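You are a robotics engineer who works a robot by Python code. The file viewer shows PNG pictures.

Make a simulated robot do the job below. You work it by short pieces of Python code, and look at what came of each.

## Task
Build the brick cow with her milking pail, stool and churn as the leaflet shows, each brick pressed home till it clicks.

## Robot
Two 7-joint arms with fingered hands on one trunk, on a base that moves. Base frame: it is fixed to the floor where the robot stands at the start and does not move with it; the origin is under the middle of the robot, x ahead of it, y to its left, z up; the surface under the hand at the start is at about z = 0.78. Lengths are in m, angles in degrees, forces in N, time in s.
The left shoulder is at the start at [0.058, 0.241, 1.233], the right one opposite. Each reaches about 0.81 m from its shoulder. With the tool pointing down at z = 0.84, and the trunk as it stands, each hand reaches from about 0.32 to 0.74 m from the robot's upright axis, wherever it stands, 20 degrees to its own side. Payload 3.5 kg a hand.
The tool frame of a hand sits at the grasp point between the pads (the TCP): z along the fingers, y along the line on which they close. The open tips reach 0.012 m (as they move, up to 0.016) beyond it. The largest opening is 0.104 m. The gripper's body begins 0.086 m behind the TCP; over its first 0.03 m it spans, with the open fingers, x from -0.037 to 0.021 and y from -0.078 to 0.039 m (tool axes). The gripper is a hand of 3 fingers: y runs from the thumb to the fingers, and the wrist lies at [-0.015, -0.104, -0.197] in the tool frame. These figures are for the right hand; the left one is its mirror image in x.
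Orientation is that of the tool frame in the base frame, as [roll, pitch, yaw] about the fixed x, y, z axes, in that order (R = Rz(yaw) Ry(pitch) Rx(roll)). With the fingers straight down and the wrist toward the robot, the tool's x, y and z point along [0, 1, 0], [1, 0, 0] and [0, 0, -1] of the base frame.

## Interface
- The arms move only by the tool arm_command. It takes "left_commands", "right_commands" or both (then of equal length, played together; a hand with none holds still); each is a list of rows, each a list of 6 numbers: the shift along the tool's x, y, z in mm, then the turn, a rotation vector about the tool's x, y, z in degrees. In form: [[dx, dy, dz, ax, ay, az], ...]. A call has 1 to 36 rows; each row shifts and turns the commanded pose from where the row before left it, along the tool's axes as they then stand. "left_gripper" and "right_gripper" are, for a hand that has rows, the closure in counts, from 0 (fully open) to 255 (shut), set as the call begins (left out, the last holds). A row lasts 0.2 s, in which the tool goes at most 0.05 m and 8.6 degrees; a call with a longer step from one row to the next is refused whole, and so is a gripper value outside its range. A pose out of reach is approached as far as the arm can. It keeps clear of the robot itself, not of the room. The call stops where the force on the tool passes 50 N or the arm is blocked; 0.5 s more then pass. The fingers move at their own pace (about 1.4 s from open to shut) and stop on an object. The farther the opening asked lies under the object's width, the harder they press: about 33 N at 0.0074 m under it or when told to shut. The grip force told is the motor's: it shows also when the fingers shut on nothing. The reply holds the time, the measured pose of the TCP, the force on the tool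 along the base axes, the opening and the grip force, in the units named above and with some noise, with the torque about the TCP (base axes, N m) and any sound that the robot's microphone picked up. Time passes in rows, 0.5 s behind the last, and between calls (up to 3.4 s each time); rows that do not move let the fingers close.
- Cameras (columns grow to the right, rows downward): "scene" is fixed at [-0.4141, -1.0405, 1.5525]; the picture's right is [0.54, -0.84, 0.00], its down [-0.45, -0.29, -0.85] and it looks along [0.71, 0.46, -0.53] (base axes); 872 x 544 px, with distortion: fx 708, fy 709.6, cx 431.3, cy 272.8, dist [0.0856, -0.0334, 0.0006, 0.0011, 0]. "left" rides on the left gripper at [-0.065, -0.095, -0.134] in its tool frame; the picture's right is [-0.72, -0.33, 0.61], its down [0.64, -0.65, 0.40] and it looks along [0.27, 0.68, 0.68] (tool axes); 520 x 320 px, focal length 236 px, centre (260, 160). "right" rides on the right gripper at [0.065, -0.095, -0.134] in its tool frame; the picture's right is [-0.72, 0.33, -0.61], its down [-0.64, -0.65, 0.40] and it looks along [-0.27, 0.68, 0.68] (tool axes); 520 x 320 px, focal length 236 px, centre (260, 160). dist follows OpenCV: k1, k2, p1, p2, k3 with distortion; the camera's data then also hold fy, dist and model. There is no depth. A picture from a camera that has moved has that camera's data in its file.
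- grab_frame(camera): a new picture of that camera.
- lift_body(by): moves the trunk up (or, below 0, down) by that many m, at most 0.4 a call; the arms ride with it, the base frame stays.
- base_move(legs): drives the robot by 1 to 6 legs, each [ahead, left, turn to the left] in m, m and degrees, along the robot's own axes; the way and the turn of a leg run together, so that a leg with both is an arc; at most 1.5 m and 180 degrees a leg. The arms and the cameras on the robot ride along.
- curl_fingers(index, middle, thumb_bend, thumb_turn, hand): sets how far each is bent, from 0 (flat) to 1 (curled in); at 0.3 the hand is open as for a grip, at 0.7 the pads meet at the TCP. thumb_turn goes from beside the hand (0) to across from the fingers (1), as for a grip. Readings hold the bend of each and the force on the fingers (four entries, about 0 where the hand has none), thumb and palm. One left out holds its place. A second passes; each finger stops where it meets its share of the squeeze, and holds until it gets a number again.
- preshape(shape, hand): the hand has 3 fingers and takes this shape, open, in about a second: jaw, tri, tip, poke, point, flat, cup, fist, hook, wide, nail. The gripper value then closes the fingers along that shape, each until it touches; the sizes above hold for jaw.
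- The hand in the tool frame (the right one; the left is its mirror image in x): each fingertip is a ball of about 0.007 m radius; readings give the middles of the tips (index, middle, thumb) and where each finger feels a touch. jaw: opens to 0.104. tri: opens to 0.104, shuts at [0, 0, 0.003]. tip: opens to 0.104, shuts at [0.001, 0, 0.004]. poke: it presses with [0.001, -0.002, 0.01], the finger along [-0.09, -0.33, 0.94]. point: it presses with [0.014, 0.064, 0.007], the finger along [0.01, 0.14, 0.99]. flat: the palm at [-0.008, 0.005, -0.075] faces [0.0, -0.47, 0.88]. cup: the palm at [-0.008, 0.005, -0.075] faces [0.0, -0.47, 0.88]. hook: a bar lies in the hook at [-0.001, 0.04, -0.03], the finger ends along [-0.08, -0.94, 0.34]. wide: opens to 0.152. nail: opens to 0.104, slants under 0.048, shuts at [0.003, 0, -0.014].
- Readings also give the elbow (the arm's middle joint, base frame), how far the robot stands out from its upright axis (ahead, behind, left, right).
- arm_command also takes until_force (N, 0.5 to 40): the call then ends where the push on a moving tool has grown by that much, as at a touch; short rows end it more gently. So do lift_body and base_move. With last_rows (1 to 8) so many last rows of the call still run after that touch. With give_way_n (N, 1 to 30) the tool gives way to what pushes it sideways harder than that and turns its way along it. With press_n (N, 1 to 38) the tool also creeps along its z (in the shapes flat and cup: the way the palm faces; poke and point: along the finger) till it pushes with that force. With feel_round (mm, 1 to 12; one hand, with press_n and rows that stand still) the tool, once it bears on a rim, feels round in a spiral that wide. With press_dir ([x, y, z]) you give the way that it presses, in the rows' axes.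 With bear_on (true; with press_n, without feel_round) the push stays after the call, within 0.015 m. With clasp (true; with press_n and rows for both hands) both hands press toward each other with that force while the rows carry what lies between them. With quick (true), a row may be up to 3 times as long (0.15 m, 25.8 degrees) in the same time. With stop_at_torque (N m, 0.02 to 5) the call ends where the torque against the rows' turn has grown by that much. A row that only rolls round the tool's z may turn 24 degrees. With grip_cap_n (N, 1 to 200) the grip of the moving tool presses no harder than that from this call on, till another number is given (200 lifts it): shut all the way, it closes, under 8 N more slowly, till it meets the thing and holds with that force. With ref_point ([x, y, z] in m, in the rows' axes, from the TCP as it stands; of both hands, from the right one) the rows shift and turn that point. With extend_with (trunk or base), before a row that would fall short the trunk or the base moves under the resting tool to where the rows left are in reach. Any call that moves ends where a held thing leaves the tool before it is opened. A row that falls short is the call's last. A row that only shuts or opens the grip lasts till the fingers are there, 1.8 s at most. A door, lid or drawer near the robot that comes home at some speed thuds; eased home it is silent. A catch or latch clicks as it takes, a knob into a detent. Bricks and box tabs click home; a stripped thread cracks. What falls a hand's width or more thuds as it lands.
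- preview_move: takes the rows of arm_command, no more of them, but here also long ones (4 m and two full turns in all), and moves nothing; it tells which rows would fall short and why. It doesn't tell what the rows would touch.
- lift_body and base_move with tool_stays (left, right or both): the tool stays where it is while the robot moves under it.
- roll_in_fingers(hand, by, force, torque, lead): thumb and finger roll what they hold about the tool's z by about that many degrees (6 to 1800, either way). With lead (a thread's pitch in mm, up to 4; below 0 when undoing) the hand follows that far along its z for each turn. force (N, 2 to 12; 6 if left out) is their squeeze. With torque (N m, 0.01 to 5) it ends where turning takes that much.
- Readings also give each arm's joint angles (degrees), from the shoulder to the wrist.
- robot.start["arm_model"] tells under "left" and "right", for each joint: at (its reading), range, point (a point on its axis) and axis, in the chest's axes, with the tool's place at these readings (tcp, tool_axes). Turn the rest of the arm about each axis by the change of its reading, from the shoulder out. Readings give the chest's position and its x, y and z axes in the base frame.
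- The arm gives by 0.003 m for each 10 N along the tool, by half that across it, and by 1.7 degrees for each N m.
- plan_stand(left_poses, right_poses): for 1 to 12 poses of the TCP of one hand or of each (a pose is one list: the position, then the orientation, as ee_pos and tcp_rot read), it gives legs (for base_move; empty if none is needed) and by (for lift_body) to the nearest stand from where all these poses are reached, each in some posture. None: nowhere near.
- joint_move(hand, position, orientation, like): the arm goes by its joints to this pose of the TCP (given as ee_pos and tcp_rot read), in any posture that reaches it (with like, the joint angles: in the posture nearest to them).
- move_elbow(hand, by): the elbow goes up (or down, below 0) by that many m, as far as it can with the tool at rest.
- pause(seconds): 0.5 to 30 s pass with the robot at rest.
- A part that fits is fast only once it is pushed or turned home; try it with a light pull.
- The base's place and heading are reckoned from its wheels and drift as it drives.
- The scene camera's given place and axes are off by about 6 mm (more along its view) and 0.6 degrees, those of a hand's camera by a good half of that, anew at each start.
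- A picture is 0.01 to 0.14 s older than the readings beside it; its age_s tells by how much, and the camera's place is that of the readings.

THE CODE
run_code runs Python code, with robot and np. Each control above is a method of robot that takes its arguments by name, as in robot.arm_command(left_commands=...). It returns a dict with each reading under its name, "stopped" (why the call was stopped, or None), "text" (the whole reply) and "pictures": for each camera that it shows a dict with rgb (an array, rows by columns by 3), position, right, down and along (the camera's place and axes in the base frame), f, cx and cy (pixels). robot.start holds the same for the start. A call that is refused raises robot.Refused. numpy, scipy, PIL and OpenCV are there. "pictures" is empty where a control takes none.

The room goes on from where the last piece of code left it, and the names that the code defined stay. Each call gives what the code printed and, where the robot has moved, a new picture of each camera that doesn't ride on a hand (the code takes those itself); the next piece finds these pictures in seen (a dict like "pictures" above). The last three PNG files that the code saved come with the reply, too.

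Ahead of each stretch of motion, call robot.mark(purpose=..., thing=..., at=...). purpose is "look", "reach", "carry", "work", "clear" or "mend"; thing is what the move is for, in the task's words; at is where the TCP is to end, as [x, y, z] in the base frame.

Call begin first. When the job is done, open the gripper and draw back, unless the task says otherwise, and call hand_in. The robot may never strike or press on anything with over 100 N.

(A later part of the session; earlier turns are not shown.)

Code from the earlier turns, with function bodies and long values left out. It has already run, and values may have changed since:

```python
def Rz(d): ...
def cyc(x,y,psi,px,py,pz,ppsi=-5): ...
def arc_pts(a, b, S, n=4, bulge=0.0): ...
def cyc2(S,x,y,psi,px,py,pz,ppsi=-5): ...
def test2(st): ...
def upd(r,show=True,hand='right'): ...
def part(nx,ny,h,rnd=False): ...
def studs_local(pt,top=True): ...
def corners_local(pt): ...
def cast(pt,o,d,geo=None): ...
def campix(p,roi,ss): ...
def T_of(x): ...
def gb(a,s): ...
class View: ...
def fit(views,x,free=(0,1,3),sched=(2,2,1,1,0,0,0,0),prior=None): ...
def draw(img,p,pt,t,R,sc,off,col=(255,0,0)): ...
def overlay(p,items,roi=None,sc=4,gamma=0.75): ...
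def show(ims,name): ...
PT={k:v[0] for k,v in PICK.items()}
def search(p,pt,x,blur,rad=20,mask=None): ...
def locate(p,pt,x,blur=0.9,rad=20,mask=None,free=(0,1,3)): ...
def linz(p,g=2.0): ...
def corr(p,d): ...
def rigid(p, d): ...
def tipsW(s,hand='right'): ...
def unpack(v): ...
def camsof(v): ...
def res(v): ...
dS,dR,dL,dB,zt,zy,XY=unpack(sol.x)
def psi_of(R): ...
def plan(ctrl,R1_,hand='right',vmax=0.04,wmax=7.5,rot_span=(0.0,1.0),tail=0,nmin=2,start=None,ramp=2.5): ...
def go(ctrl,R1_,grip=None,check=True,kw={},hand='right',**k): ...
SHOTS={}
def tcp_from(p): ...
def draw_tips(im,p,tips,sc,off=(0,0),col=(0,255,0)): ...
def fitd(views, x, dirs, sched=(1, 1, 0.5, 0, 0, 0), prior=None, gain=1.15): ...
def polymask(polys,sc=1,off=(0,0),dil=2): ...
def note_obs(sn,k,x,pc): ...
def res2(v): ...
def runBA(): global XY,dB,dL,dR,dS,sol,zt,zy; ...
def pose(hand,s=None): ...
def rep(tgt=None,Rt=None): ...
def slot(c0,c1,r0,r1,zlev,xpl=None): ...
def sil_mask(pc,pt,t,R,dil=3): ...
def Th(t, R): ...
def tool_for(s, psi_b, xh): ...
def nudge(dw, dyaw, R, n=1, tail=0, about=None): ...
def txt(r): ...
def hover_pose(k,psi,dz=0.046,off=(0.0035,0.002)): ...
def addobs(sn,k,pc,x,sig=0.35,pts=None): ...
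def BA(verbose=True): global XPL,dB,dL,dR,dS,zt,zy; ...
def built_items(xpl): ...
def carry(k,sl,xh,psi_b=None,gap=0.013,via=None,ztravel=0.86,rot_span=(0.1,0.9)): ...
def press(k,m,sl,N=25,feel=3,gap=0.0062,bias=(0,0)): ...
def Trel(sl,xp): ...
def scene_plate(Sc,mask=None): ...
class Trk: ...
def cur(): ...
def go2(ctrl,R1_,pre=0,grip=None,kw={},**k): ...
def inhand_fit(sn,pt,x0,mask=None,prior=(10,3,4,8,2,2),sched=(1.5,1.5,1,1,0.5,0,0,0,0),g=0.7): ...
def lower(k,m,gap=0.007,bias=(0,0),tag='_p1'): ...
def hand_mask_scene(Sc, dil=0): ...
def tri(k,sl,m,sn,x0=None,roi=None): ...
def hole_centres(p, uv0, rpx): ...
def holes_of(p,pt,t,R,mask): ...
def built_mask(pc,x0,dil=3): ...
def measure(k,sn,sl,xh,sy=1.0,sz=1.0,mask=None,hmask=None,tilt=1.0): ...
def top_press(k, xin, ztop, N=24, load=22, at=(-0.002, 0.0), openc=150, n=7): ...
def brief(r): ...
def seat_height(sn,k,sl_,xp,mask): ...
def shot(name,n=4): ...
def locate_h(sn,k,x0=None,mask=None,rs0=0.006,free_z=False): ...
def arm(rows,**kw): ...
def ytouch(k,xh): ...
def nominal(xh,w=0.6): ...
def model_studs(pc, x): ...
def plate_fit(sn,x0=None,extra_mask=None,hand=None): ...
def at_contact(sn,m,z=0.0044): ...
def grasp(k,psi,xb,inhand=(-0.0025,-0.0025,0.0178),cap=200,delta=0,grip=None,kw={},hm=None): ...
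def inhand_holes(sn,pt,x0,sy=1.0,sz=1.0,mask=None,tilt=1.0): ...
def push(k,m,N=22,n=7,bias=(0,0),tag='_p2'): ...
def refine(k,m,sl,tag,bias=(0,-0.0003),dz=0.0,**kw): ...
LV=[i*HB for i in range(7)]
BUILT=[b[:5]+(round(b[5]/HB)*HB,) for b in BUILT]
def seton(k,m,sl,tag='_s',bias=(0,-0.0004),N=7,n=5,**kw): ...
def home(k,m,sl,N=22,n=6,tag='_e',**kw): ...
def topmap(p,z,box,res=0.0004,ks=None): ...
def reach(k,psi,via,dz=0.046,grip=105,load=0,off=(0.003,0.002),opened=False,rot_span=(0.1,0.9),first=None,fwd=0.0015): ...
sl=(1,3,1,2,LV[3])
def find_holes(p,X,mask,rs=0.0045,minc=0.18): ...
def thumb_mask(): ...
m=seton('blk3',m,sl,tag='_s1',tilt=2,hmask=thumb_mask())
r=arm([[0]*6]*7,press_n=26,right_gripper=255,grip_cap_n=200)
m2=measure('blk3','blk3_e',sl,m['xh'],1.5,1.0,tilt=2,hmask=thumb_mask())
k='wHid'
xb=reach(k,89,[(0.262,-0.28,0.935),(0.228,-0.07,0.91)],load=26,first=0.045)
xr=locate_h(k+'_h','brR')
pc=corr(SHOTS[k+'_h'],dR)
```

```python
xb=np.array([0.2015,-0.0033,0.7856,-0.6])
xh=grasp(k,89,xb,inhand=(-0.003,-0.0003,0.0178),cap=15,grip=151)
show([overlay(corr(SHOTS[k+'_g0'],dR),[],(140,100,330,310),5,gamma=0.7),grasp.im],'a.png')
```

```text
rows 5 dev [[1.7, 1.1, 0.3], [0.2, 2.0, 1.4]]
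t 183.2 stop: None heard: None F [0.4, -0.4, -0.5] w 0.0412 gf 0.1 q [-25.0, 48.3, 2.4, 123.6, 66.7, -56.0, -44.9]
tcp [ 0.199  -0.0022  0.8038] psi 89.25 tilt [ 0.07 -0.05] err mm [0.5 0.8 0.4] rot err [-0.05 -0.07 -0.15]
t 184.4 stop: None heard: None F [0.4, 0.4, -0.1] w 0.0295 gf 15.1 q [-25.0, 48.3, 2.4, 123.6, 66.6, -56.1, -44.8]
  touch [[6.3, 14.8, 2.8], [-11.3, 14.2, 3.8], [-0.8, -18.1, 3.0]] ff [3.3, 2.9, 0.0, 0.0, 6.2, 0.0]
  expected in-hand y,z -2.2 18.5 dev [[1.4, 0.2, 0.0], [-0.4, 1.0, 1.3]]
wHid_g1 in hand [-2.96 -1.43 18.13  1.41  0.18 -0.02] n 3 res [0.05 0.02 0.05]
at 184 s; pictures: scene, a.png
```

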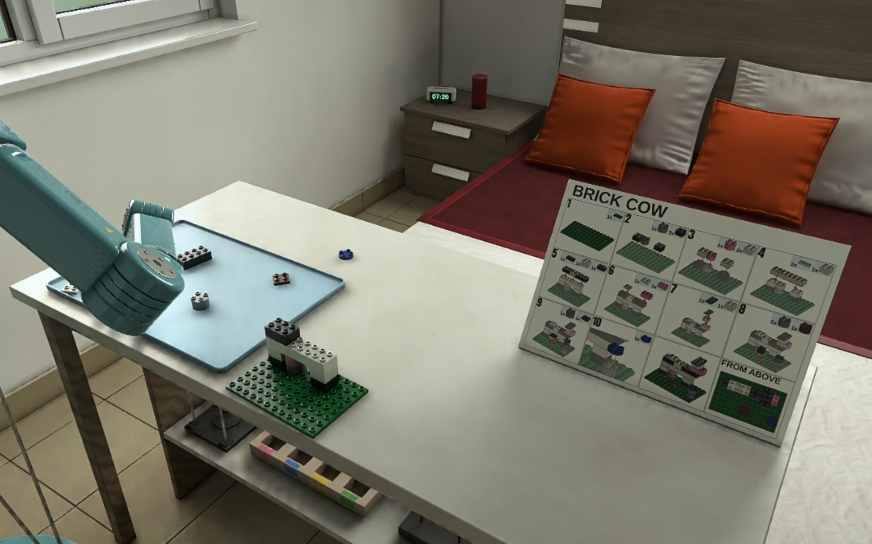

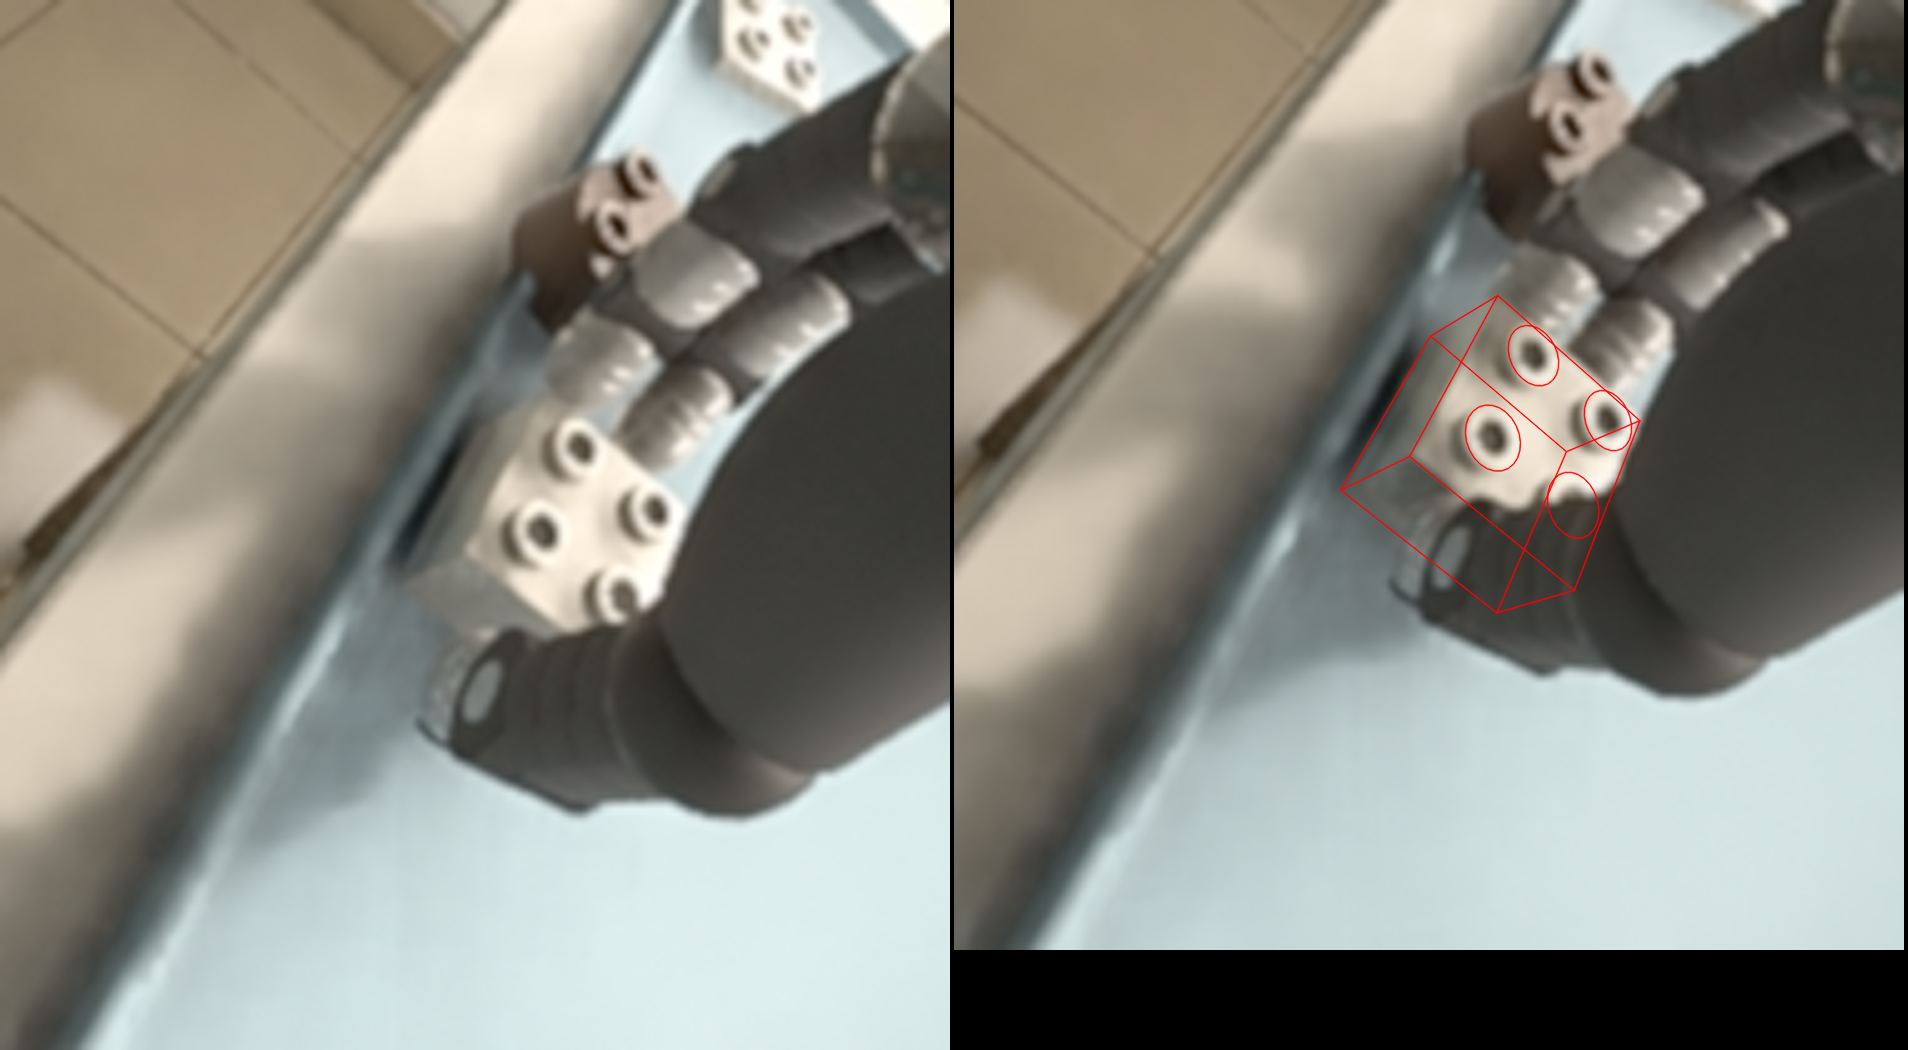

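```python
sl=(4,5,1,2,LV[3])
carry(k,sl,nominal(xh,0.2),gap=0.029,via=[(0.225,-0.06,0.895),(0.256,-0.31,0.928)])
m=measure(k,k+'_p0',sl,ytouch(k,xh),0.7,0.7,hmask=thumb_mask()); show(m['im'],'a.png')
```

```text
rows 18 dev [[0.3, 0.1, -2.4], [1.0, 0.2, -1.1]]
t 188.3 stop: None heard: None F [-0.4, -0.8, -0.8] w 0.0274 gf 14.9 q [-46.8, 22.6, 69.0, 111.3, 63.4, -61.8, -10.9]
  touch [[6.1, 16.1, 5.3], [-10.8, 15.2, 4.3], [1.4, -15.6, 3.6]] ff [7.8, 4.9, 0.1, 0.0, 12.4, 0.0]
tcp [ 0.2478 -0.3743  0.889 ] psi -2.19 tilt [-0.2   0.29] err mm [ 0.6  0.2 -1.5] rot err [0.29 0.2  0.18]
wHid_p0 in hand [-2.34 -0.34 17.9   2.49  0.43  0.3 ] n 3 res [0.11 0.05 0.12]
wHid_p0 plate [  0.2127  -0.3921   0.7807 -93.2005   0.2707  -0.0271] n 53 (on bricks 8, res 0.19) med px 0.18 out 3
brick-slot mm [ 2.   1.5 27.6] yaw -1.5 slot in hand [-4.  -2.3 45.5]
at 188 s; pictures: scene, a.png
```

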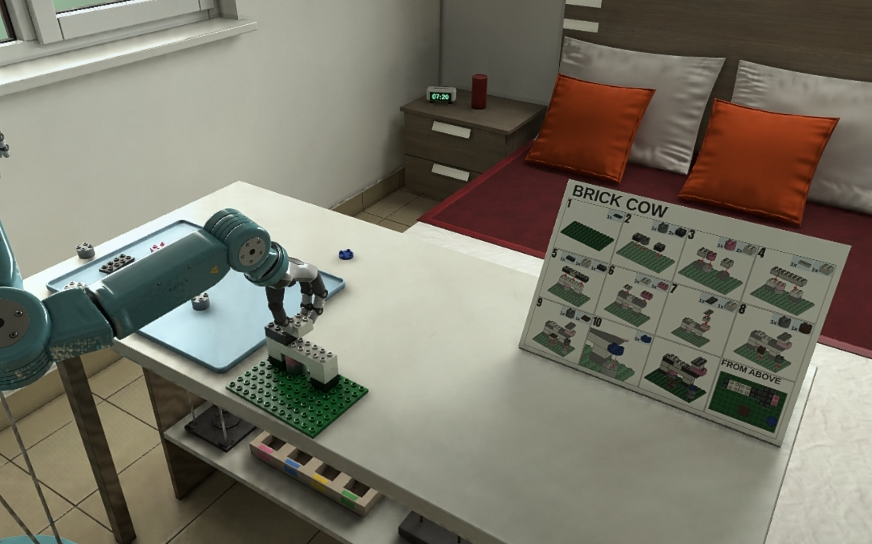

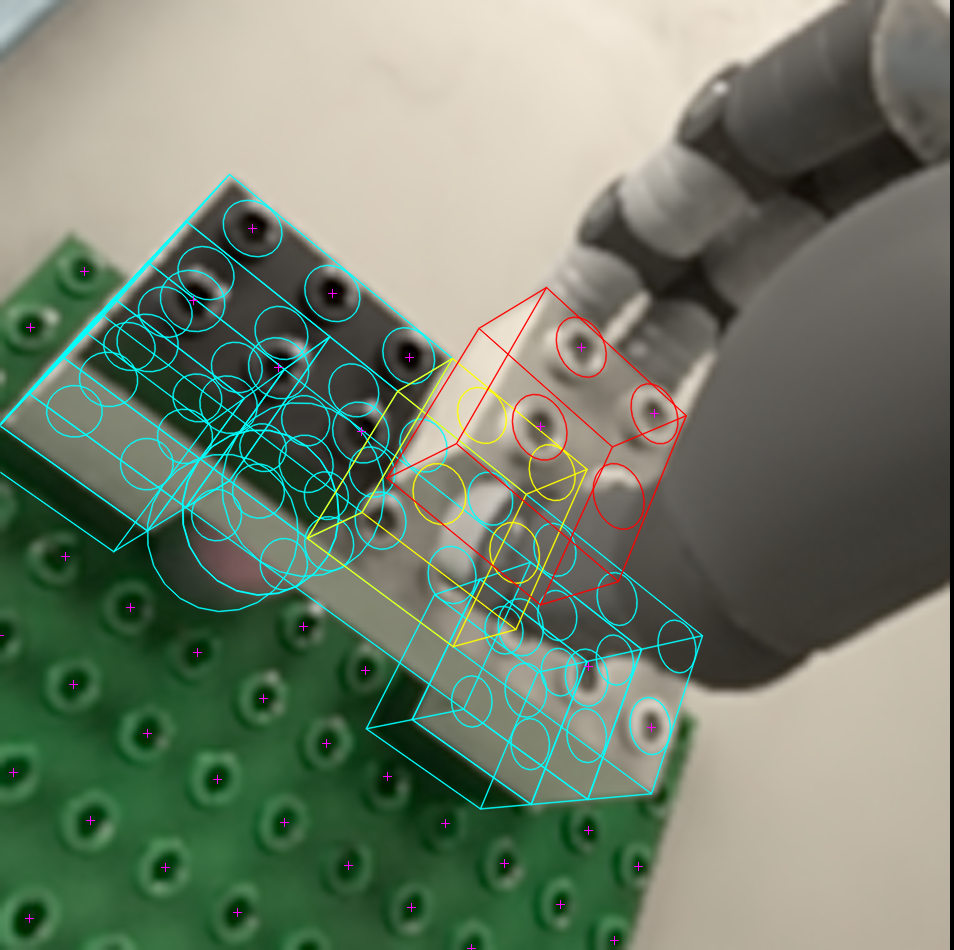

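```python
lower(k,m,gap=0.0088,bias=(-0.0009,-0.001))
m=measure(k,k+'_p1',sl,ytouch(k,m['xh']),0.7,0.7,hmask=thumb_mask())
x,i1,i2=tri(k,sl,m,k+'_p1'); show([m['im'],i1],'a.png')
```

```text
t 189.4 stop: None heard: None F [0.5, -0.4, 0.3] w 0.0274 gf 15.1 q [-46.2, 21.9, 67.2, 108.7, 64.4, -59.6, -15.0]
  touch [[5.6, 15.9, 3.9], [-10.6, 15.1, 3.0], [1.0, -15.4, 3.1]] ff [7.7, 4.9, 0.0, 0.1, 12.5, 0.0]
  dev [[0.2, -0.6, 0.1], [1.4, -1.1, 0.5]]
wHid_p1 in hand [-2.39 -0.28 17.96  2.38  0.36  0.28] n 3 res [0.12 0.07 0.11]
wHid_p1 plate [  0.213   -0.3921   0.7798 -93.2138   0.3096  -0.0126] n 51 (on bricks 4, res 0.15) med px 0.22 out 1
brick-slot mm [-1.  -1.4  9.7] yaw 0.0 slot in hand [-1.   0.6 27.7]
scene plate [  0.2118  -0.3923   0.7807 -93.4881] 0.77
tri (plate axes: x right, y away) [ 2.  -1.1 10.3 -0.1 -0.4 -0.1] 0.72 0.74
at 189 s; pictures: scene, a.png
```

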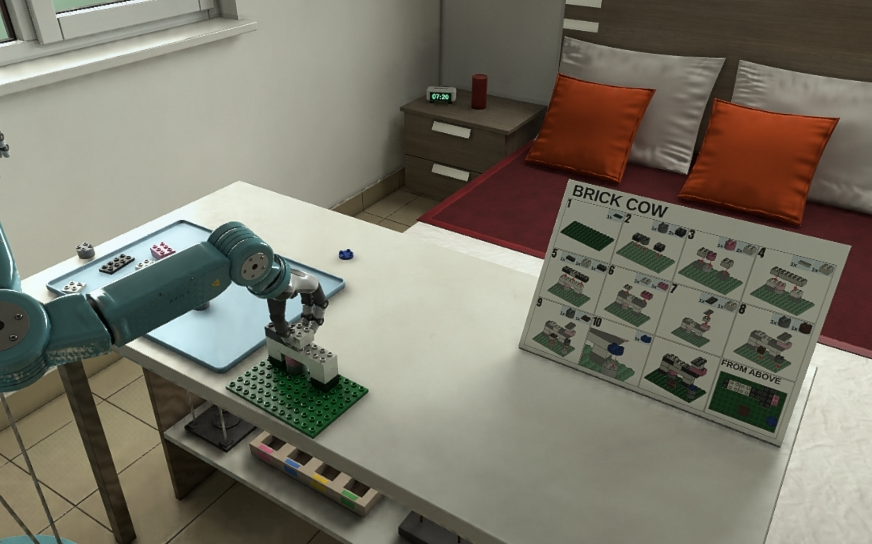

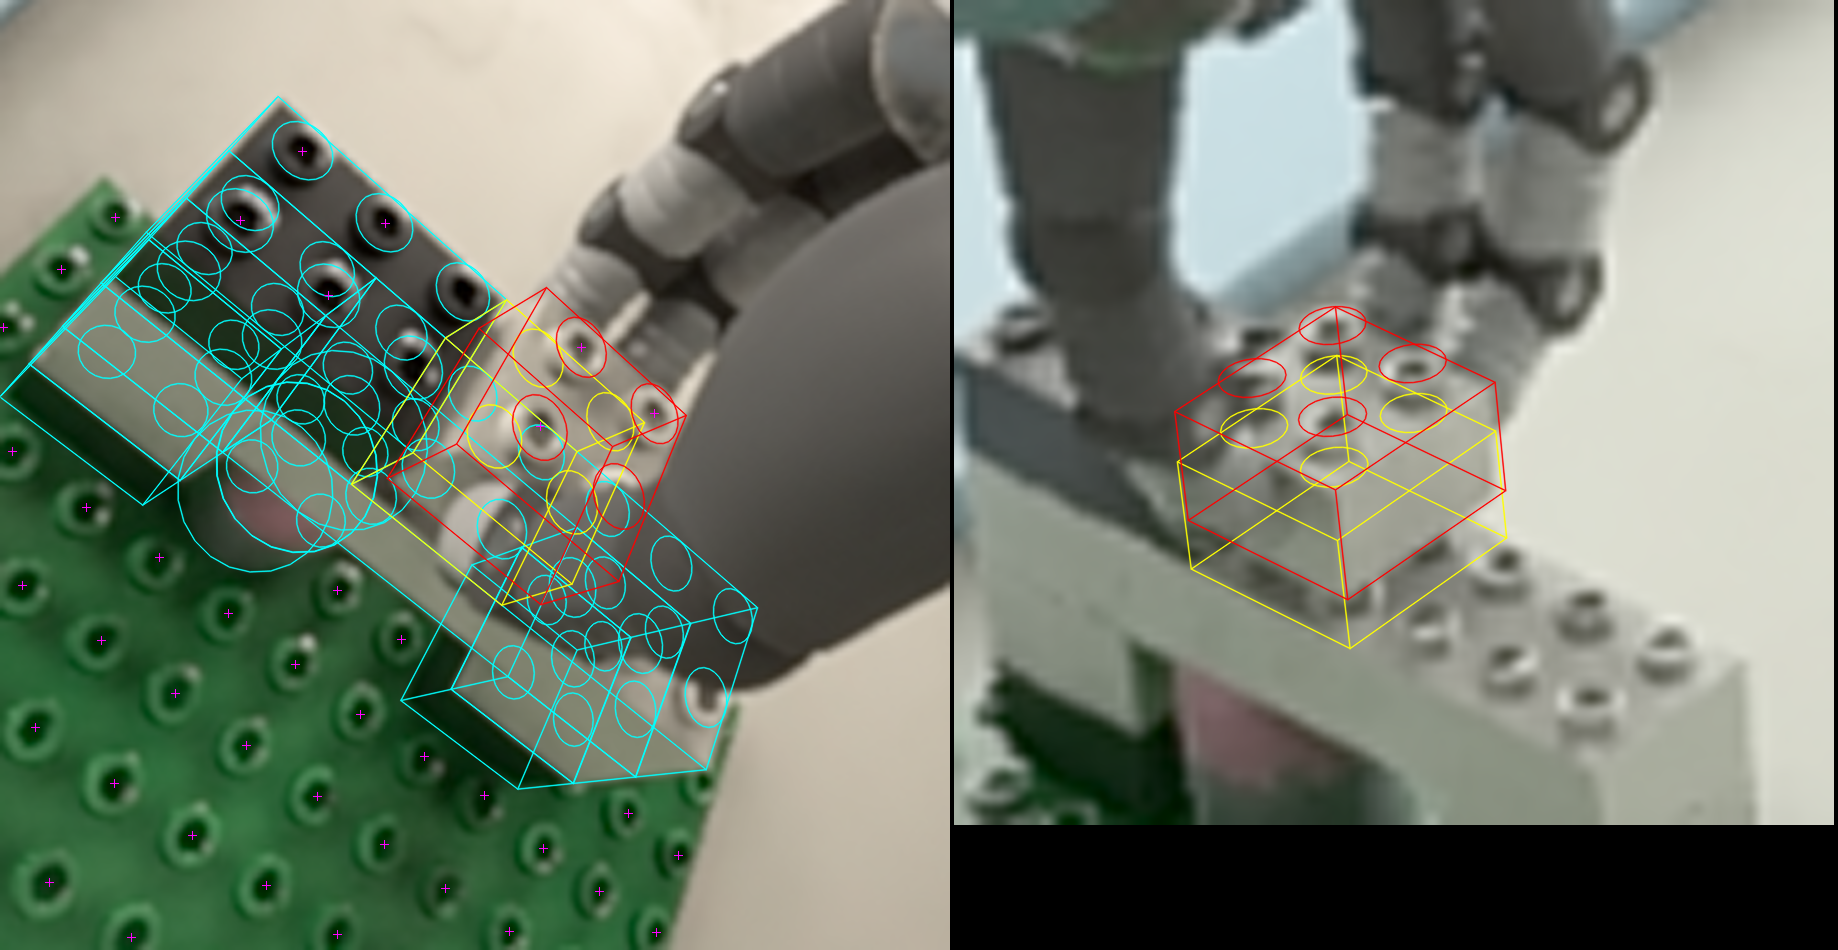

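```python
m['d']=np.array([-0.001,-0.0015,0.0097])
m=seton(k,m,sl,tag='_s1',n=6,hmask=thumb_mask()); show(m['im'],'a.png')
```

```text
t 190.9 stop: None heard: None F [-0.9, 0.0, 6.4] w 0.027 gf 15.1 q [-45.5, 21.7, 66.1, 107.8, 63.6, -58.6, -15.5]
  touch [[6.1, 16.6, 4.3], [-11.2, 14.5, 3.9], [0.9, -15.8, 3.0]] ff [7.7, 5.3, 0.0, 0.0, 14.5, 0.1]
wHid_s1 in hand [-2.56 -0.13 17.86  2.26  0.16 -0.12] n 3 res [0.07 0.09 0.06]
wHid_s1 plate [  0.2129  -0.3938   0.7802 -93.2803   0.1816  -0.0144] n 50 (on bricks 4, res 0.14) med px 0.2 out 0
brick-slot mm [0.8 0.2 2.5] yaw 0.2 slot in hand [-2.8 -1.  20.3]
  if on stud tops: [-0.3  0.9  4. ]  if sunk to 2.3: [0.9 0.1 2.3]
at 191 s; pictures: scene, a.png
```

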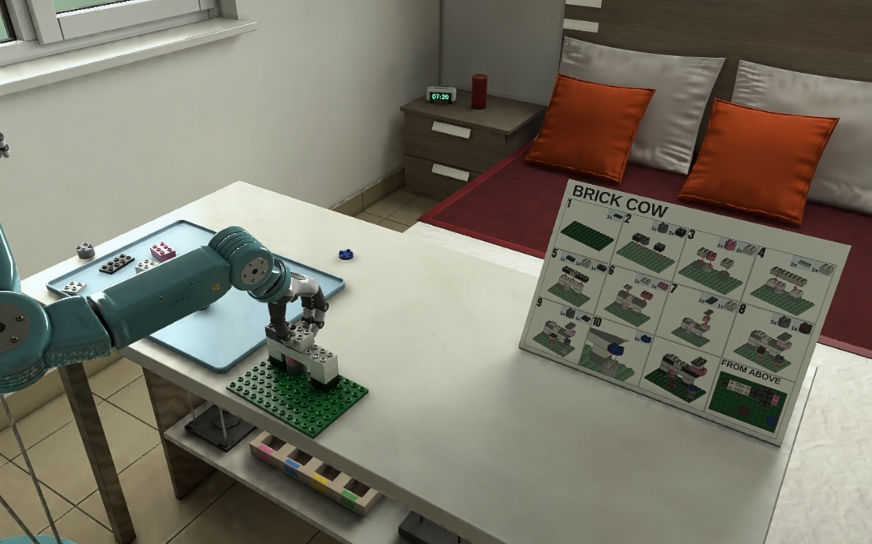

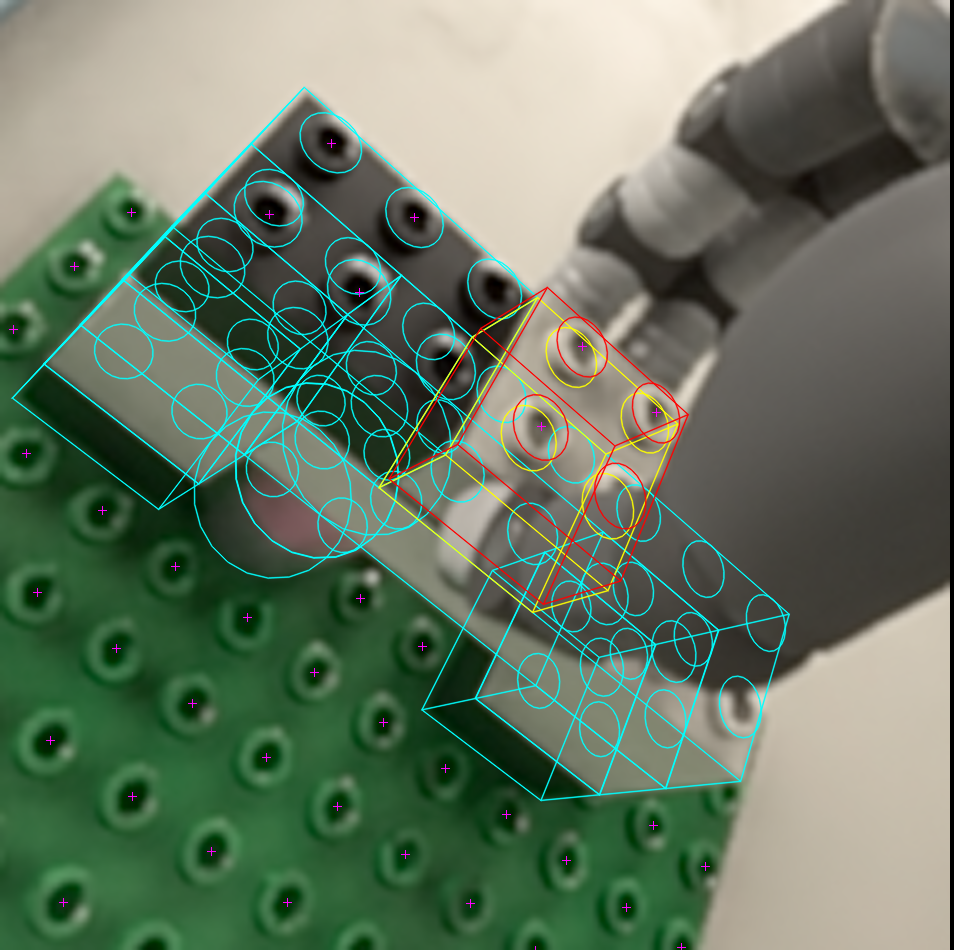

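```python
def home2(k,m,sl,N=22,n=6,cap=200,tag='_e',**kw):
    r=arm([[0]*6]*n,press_n=N,right_gripper=255,grip_cap_n=cap); brief(r); print('  meanF',r.get('right_mean force'))
    shot(k+tag,4); m2=measure(k,k+tag,sl,m['xh'],1.5,1.0,**kw); m2['r']=r; m2['click']='click' in str(r.get('heard'))
    print('  on the ray at height 0:',(at_contact(k+tag,m2,0.0)[0]*1000).round(1))
    return m2
m2=home2(k,m,sl,22,hmask=thumb_mask()); show(m2['im'],'a.png')
```

```text
t 192.3 stop: None heard: click F [-4.3, -0.2, 22.9] w 0.0238 gf 32.9 q [-45.0, 21.5, 65.4, 107.3, 63.2, -57.7, -16.1]
  touch [[4.7, 15.0, 2.7], [-11.0, 14.7, 2.7], [0.0, -16.8, 2.5]] ff [20.4, 12.0, 0.1, 0.0, 36.3, 0.0]
  meanF [-2.78, 0.27, 16.75]
wHid_e in hand [-4.28  0.32 17.54  2.68 -0.11 -0.09] n 2 res [0.13 0.1 ]
wHid_e plate [  0.2129  -0.3926   0.7804 -93.3338   0.2649  -0.0052] n 48 (on bricks 4, res 0.13) med px 0.21 out 1
brick-slot mm [ 1.6 -0.7 -1.6] yaw -0.2 slot in hand [-3.6 -1.3 15.9]
  on the ray at height 0: [0.4 0.2 0. ]
at 192 s; pictures: scene, a.png
```

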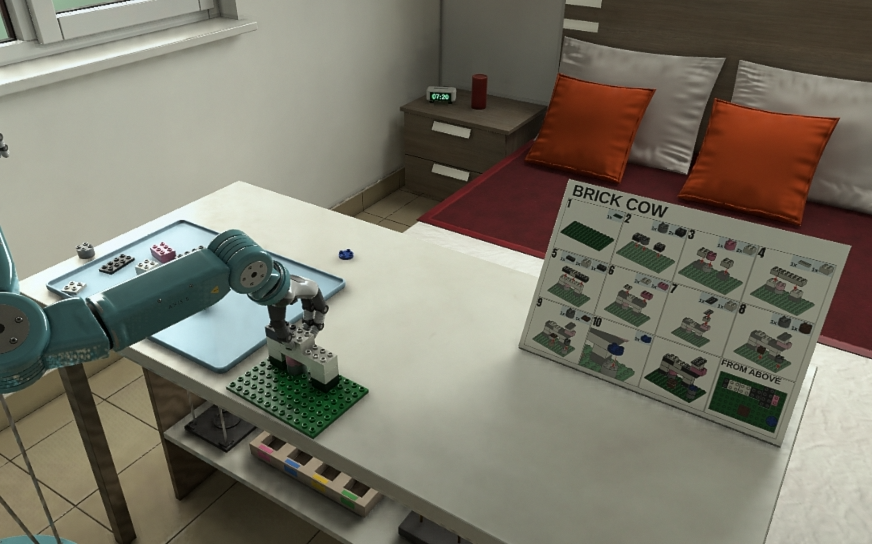

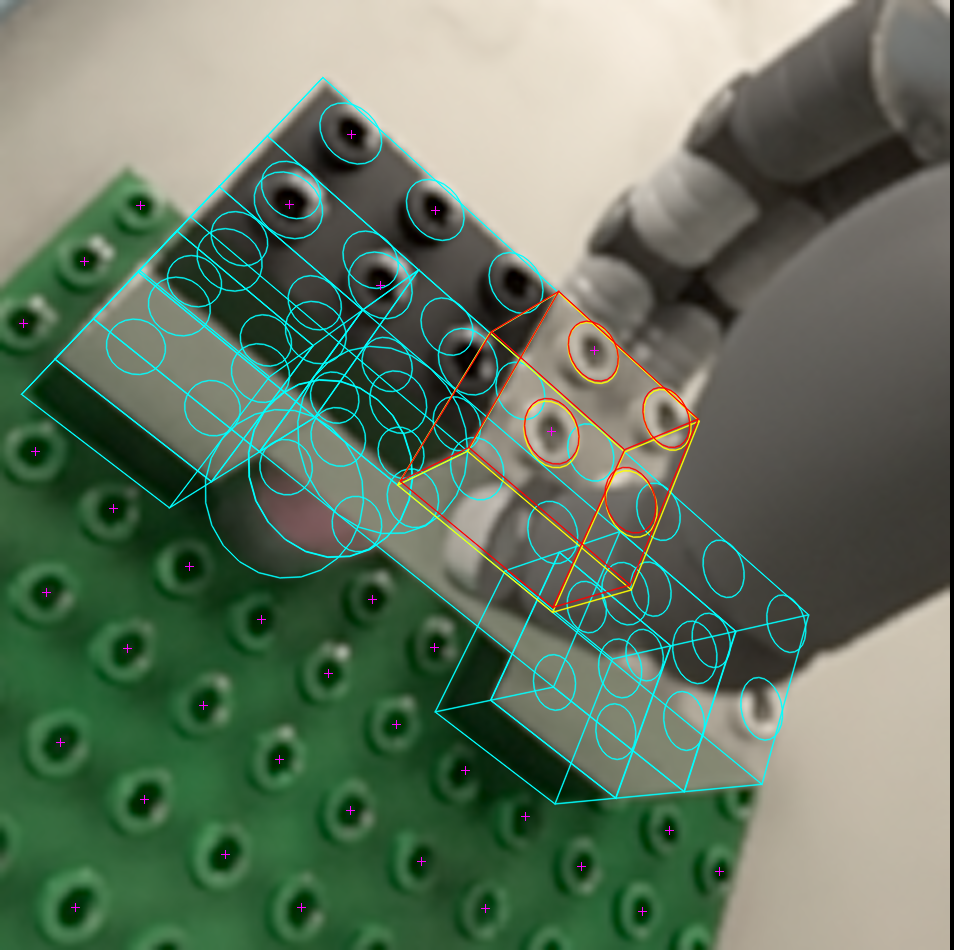

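```python
BUILT.append((k,)+sl); XPL=np.array([0.2128,-0.3923,0.7807,-93.3])
k='blk4'
xb=reach(k,80,[(0.275,-0.30,0.935),(0.375,-0.02,0.90)],load=22,first=0.045)
xr=locate_h(k+'_h','pink3')
pc=corr(SHOTS[k+'_h'],dR)
show(overlay(pc,[(PT[k],xb),(PT['pink3'],xr)],(0,0,520,320),3),'a.png')
```

```text
t 193.4 stop: None heard: None F [-0.1, 0.0, 1.5] w 0.0477 gf 0.0 q [-45.7, 22.0, 66.4, 108.2, 63.8, -59.0, -15.0]
  rows 18 dev [[-0.4, -0.6, -2.1], [0.8, -0.4, -2.2]]
t 197.5 stop: None heard: None F [0.0, -0.1, 0.2] w 0.0598 gf 0.0 q [23.6, 49.7, -19.6, 90.7, 75.6, -63.9, -41.8]
tcp [0.3941 0.0501 0.8479] psi 79.97 tilt [-0.19 -0.08] err mm [ 0.2 -0.5 -1.9] rot err [-0.08  0.19 -0.03]
blk4_h blk4 [  0.3983   0.0477   0.7856 169.679 ] d [ 1.8 -0.3  0.  -0.3] n 5 res [0.49 0.3  0.12 0.11 0.14]
blk4_h blk4 [  0.3977   0.047    0.7871 169.7266] d [ 1.2 -1.   1.5 -0.2] n 5 res [0.25 0.33 0.04 0.25 0.15]
blk4_h pink3 [ 0.3793  0.1166  0.7856 76.2888] d [ 1.3 -0.3  0.   0.7] n 6 res [0.18 0.16 0.21 0.09 0.05 0.27]
at 197 s; pictures: scene, a.png
```

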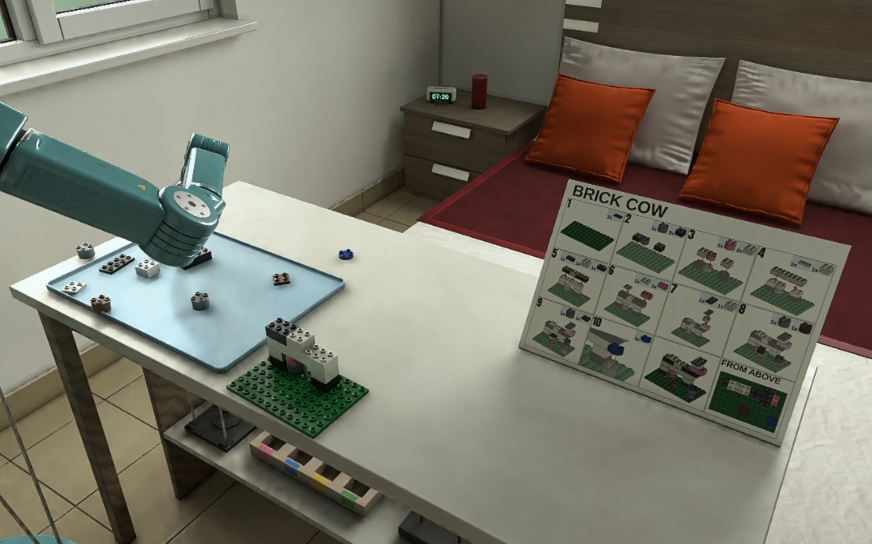

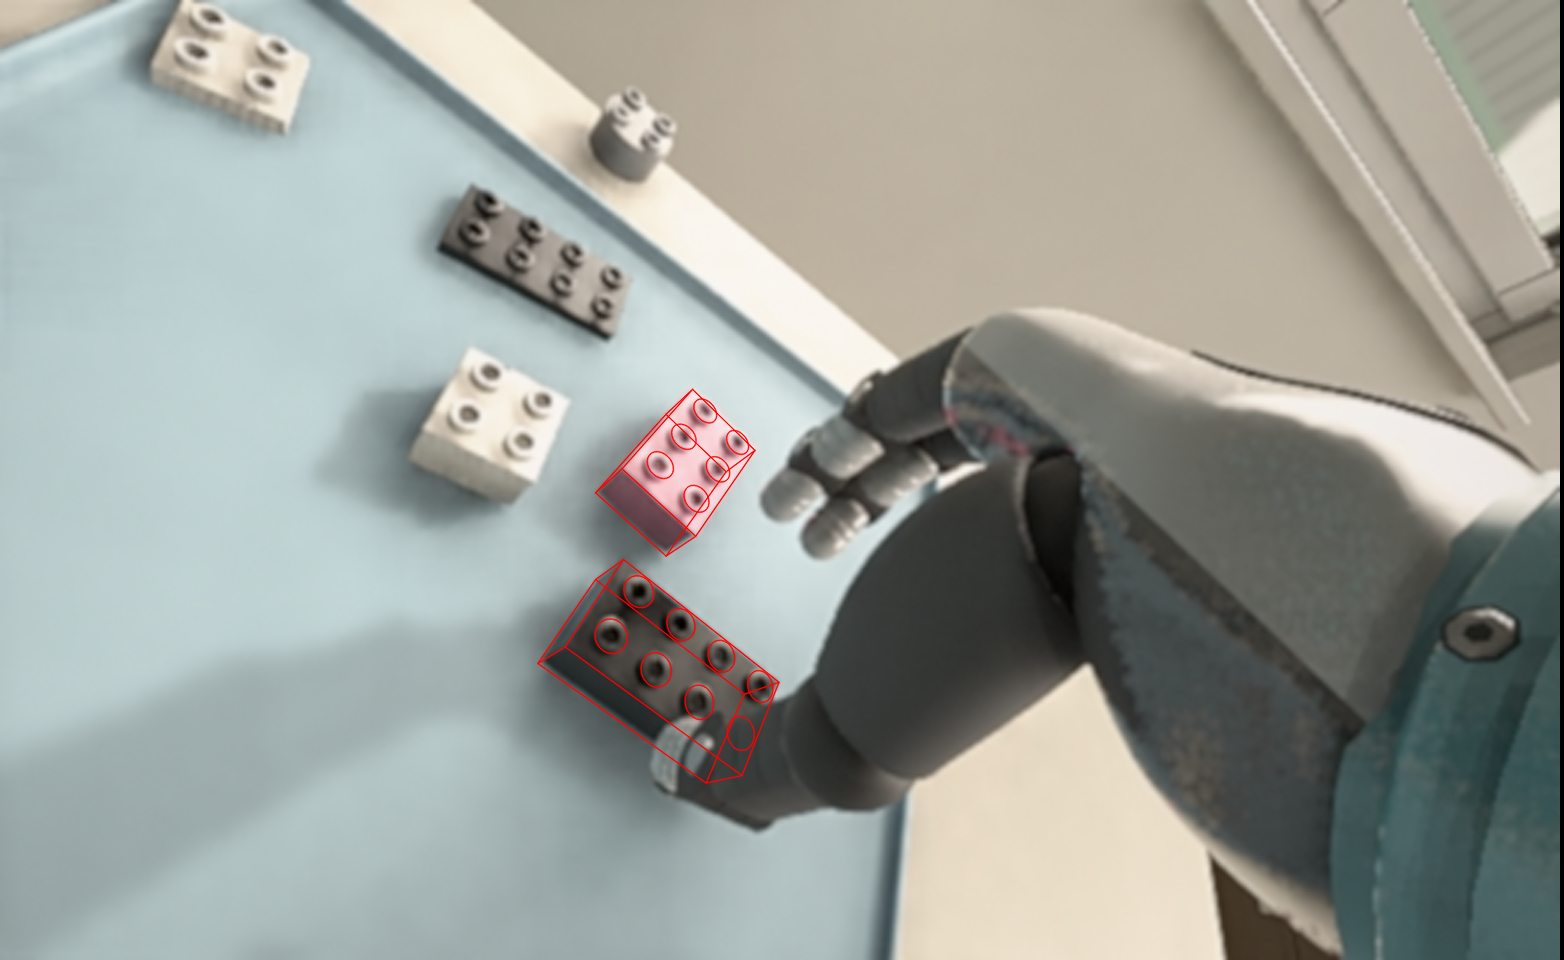

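```python
for kk in ['wP','blkP','g3','wLeft']: locate_h(k+'_h',kk)
xb=np.array([0.398,0.0475,0.7856,169.7])
xh=grasp(k,80,xb,inhand=(-0.003,-0.0008,0.0178),cap=16,grip=143)
sl=(6,9,1,2,LV[3])
if inhand_holes.ok:
    carry(k,sl,nominal(xh,0.2)+[0,0.001,0,0,0,0],gap=0.029,via=[(0.375,-0.02,0.89),(0.262,-0.355,0.928)])
    m=measure(k,k+'_p0',sl,ytouch(k,xh),0.7,0.7,hmask=thumb_mask()); show([grasp.im,m['im']],'a.png')
else: show(grasp.im,'a.png')
```

```text
blk4_h wP [ 0.2045  0.1604  0.7856 21.1187] d [1.8 2.6 0.  1.1] n 3 res [0.19 0.1  0.2 ]
blk4_h blkP [0.3045 0.1615 0.7856 6.2962] d [ 0.6 -5.3 -0.  -2.5] n 8 res [3.13 2.74 1.19 0.88 0.62 0.53 0.19 0.55]
blk4_h g3 [ 0.2997  0.2665  0.7803 23.7552] d [-3.8  2.4  0.  24.6] n 2 res [0.41 0.86]
blk4_h wLeft [0.3197 0.0913 0.7856 5.2651] d [ 0.6 -0.3  0.   0.3] n 4 res [0.05 0.07 0.08 0.18]
  rows 5 dev [[0.7, -1.0, 0.6], [0.1, -0.5, 0.7]]
t 198.9 stop: None heard: None F [0.6, -0.3, -0.9] w 0.0437 gf 0.1 q [22.4, 46.2, -21.0, 84.2, 75.1, -60.0, -47.8]
tcp [0.3954 0.0484 0.8037] psi 79.82 tilt [-0.11 -0.07] err mm [ 0.2 -0.4  0.3] rot err [-0.07  0.11  0.12]
t 200.3 stop: None heard: None F [-0.1, -0.2, 0.1] w 0.0256 gf 15.7 q [22.4, 46.3, -21.0, 84.2, 75.1, -60.0, -47.7]
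  touch [[6.7, 15.1, 4.3], [-11.1, 15.0, 4.2], [0.3, -15.6, 3.3]] ff [10.3, 4.6, 0.1, 0.1, 14.8, 0.0]
  expected in-hand y,z -0.7 18.3 dev [[0.7, -0.9, 0.5], [0.1, -0.3, 0.7]]
blk4_g1 in hand [-4.03 -0.49 18.37 -0.02 -0.14 -0.11] n 5 res [0.08 0.42 0.12 0.4  0.02]
  rows 19 dev [[-3.3, -0.2, -1.0], [-1.4, 0.0, 2.4]]
t 204.2 stop: None heard: None F [0.6, -0.4, -0.7] w 0.025 gf 16.0 q [-46.0, 23.6, 73.8, 102.4, 68.5, -62.4, -19.5]
  touch [[7.0, 14.6, 3.6], [-11.5, 14.9, 4.0], [-0.3, -16.1, 3.7]] ff [9.8, 5.1, 0.0, 0.1, 14.8, 0.1]
tcp [ 0.2403 -0.4221  0.8915] psi -3.69 tilt [0.38 0.18] err mm [-2.3 -0.1  0.7] rot err [ 0.18 -0.38 -0.07]
blk4_p0 in hand [-3.66 -0.48 18.26 -0.64 -0.05  0.  ] n 5 res [0.01 0.2  0.17 0.19 0.1 ]
blk4_p0 plate [  0.2136  -0.3927   0.7812 -93.4077   0.2023  -0.0515] n 65 (on bricks 10, res 0.17) med px 0.17 out 0
brick-slot mm [-3.7  0.8 29.2] yaw 0.4 slot in hand [-4.3  3.1 47.5]
at 204 s; pictures: scene, a.png
```

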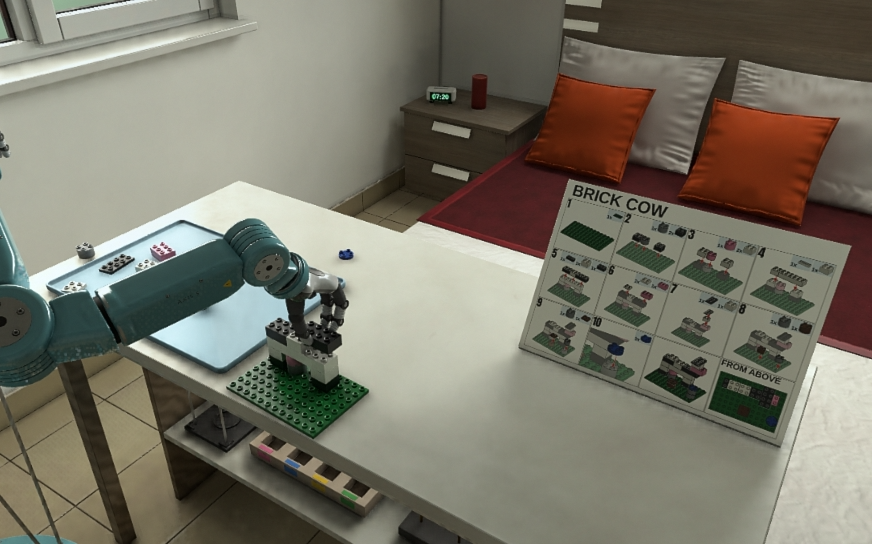

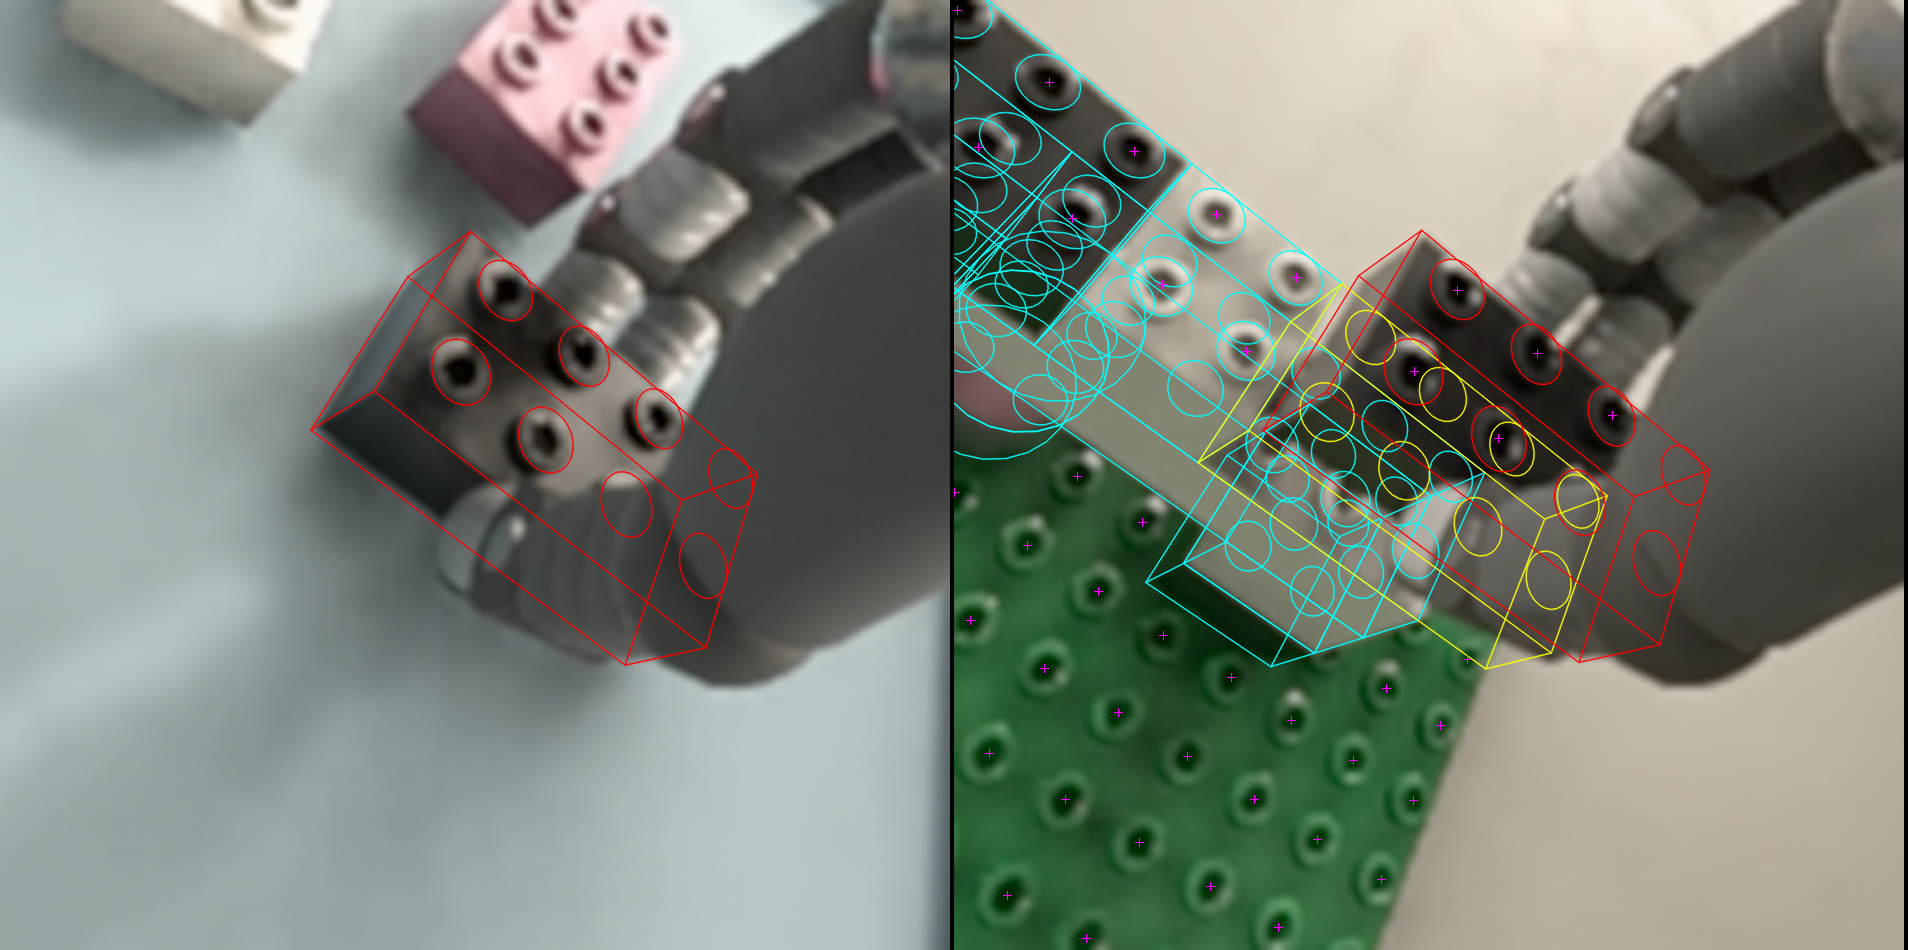

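```python
lower(k,m,gap=0.0082,bias=(-0.0007,-0.0007))
m=measure(k,k+'_p1',sl,ytouch(k,m['xh']),0.7,0.7,hmask=thumb_mask())
x,i1,i2=tri(k,sl,m,k+'_p1'); show([m['im'],i1],'a.png')
```

```text
t 205.4 stop: None heard: None F [0.7, 0.4, 0.6] w 0.0249 gf 15.8 q [-44.0, 23.6, 70.8, 99.9, 66.6, -60.0, -20.5]
  touch [[6.9, 14.4, 3.8], [-10.4, 15.2, 3.6], [-0.3, -15.9, 3.0]] ff [9.9, 5.0, 0.0, 0.1, 15.1, 0.0]
  dev [[0.4, 0.8, -2.5], [0.9, 1.4, -2.7]]
blk4_p1 in hand [-3.8  -0.4  18.33 -0.87  0.04 -0.01] n 5 res [0.1  0.24 0.25 0.37 0.07]
blk4_p1 plate [  0.213   -0.3927   0.7801 -93.3005   0.17    -0.0258] n 58 (on bricks 8, res 0.17) med px 0.17 out 0
brick-slot mm [0.5 0.3 6.6] yaw 0.0 slot in hand [-4.1 -0.9 25. ]
scene plate [  0.2125  -0.393    0.7807 -93.6303] 0.78
tri (plate axes: x right, y away) [-0.3 -0.9  7.3 -0.1 -1.7  0.2] 0.85 0.63
at 205 s; pictures: scene, a.png
```

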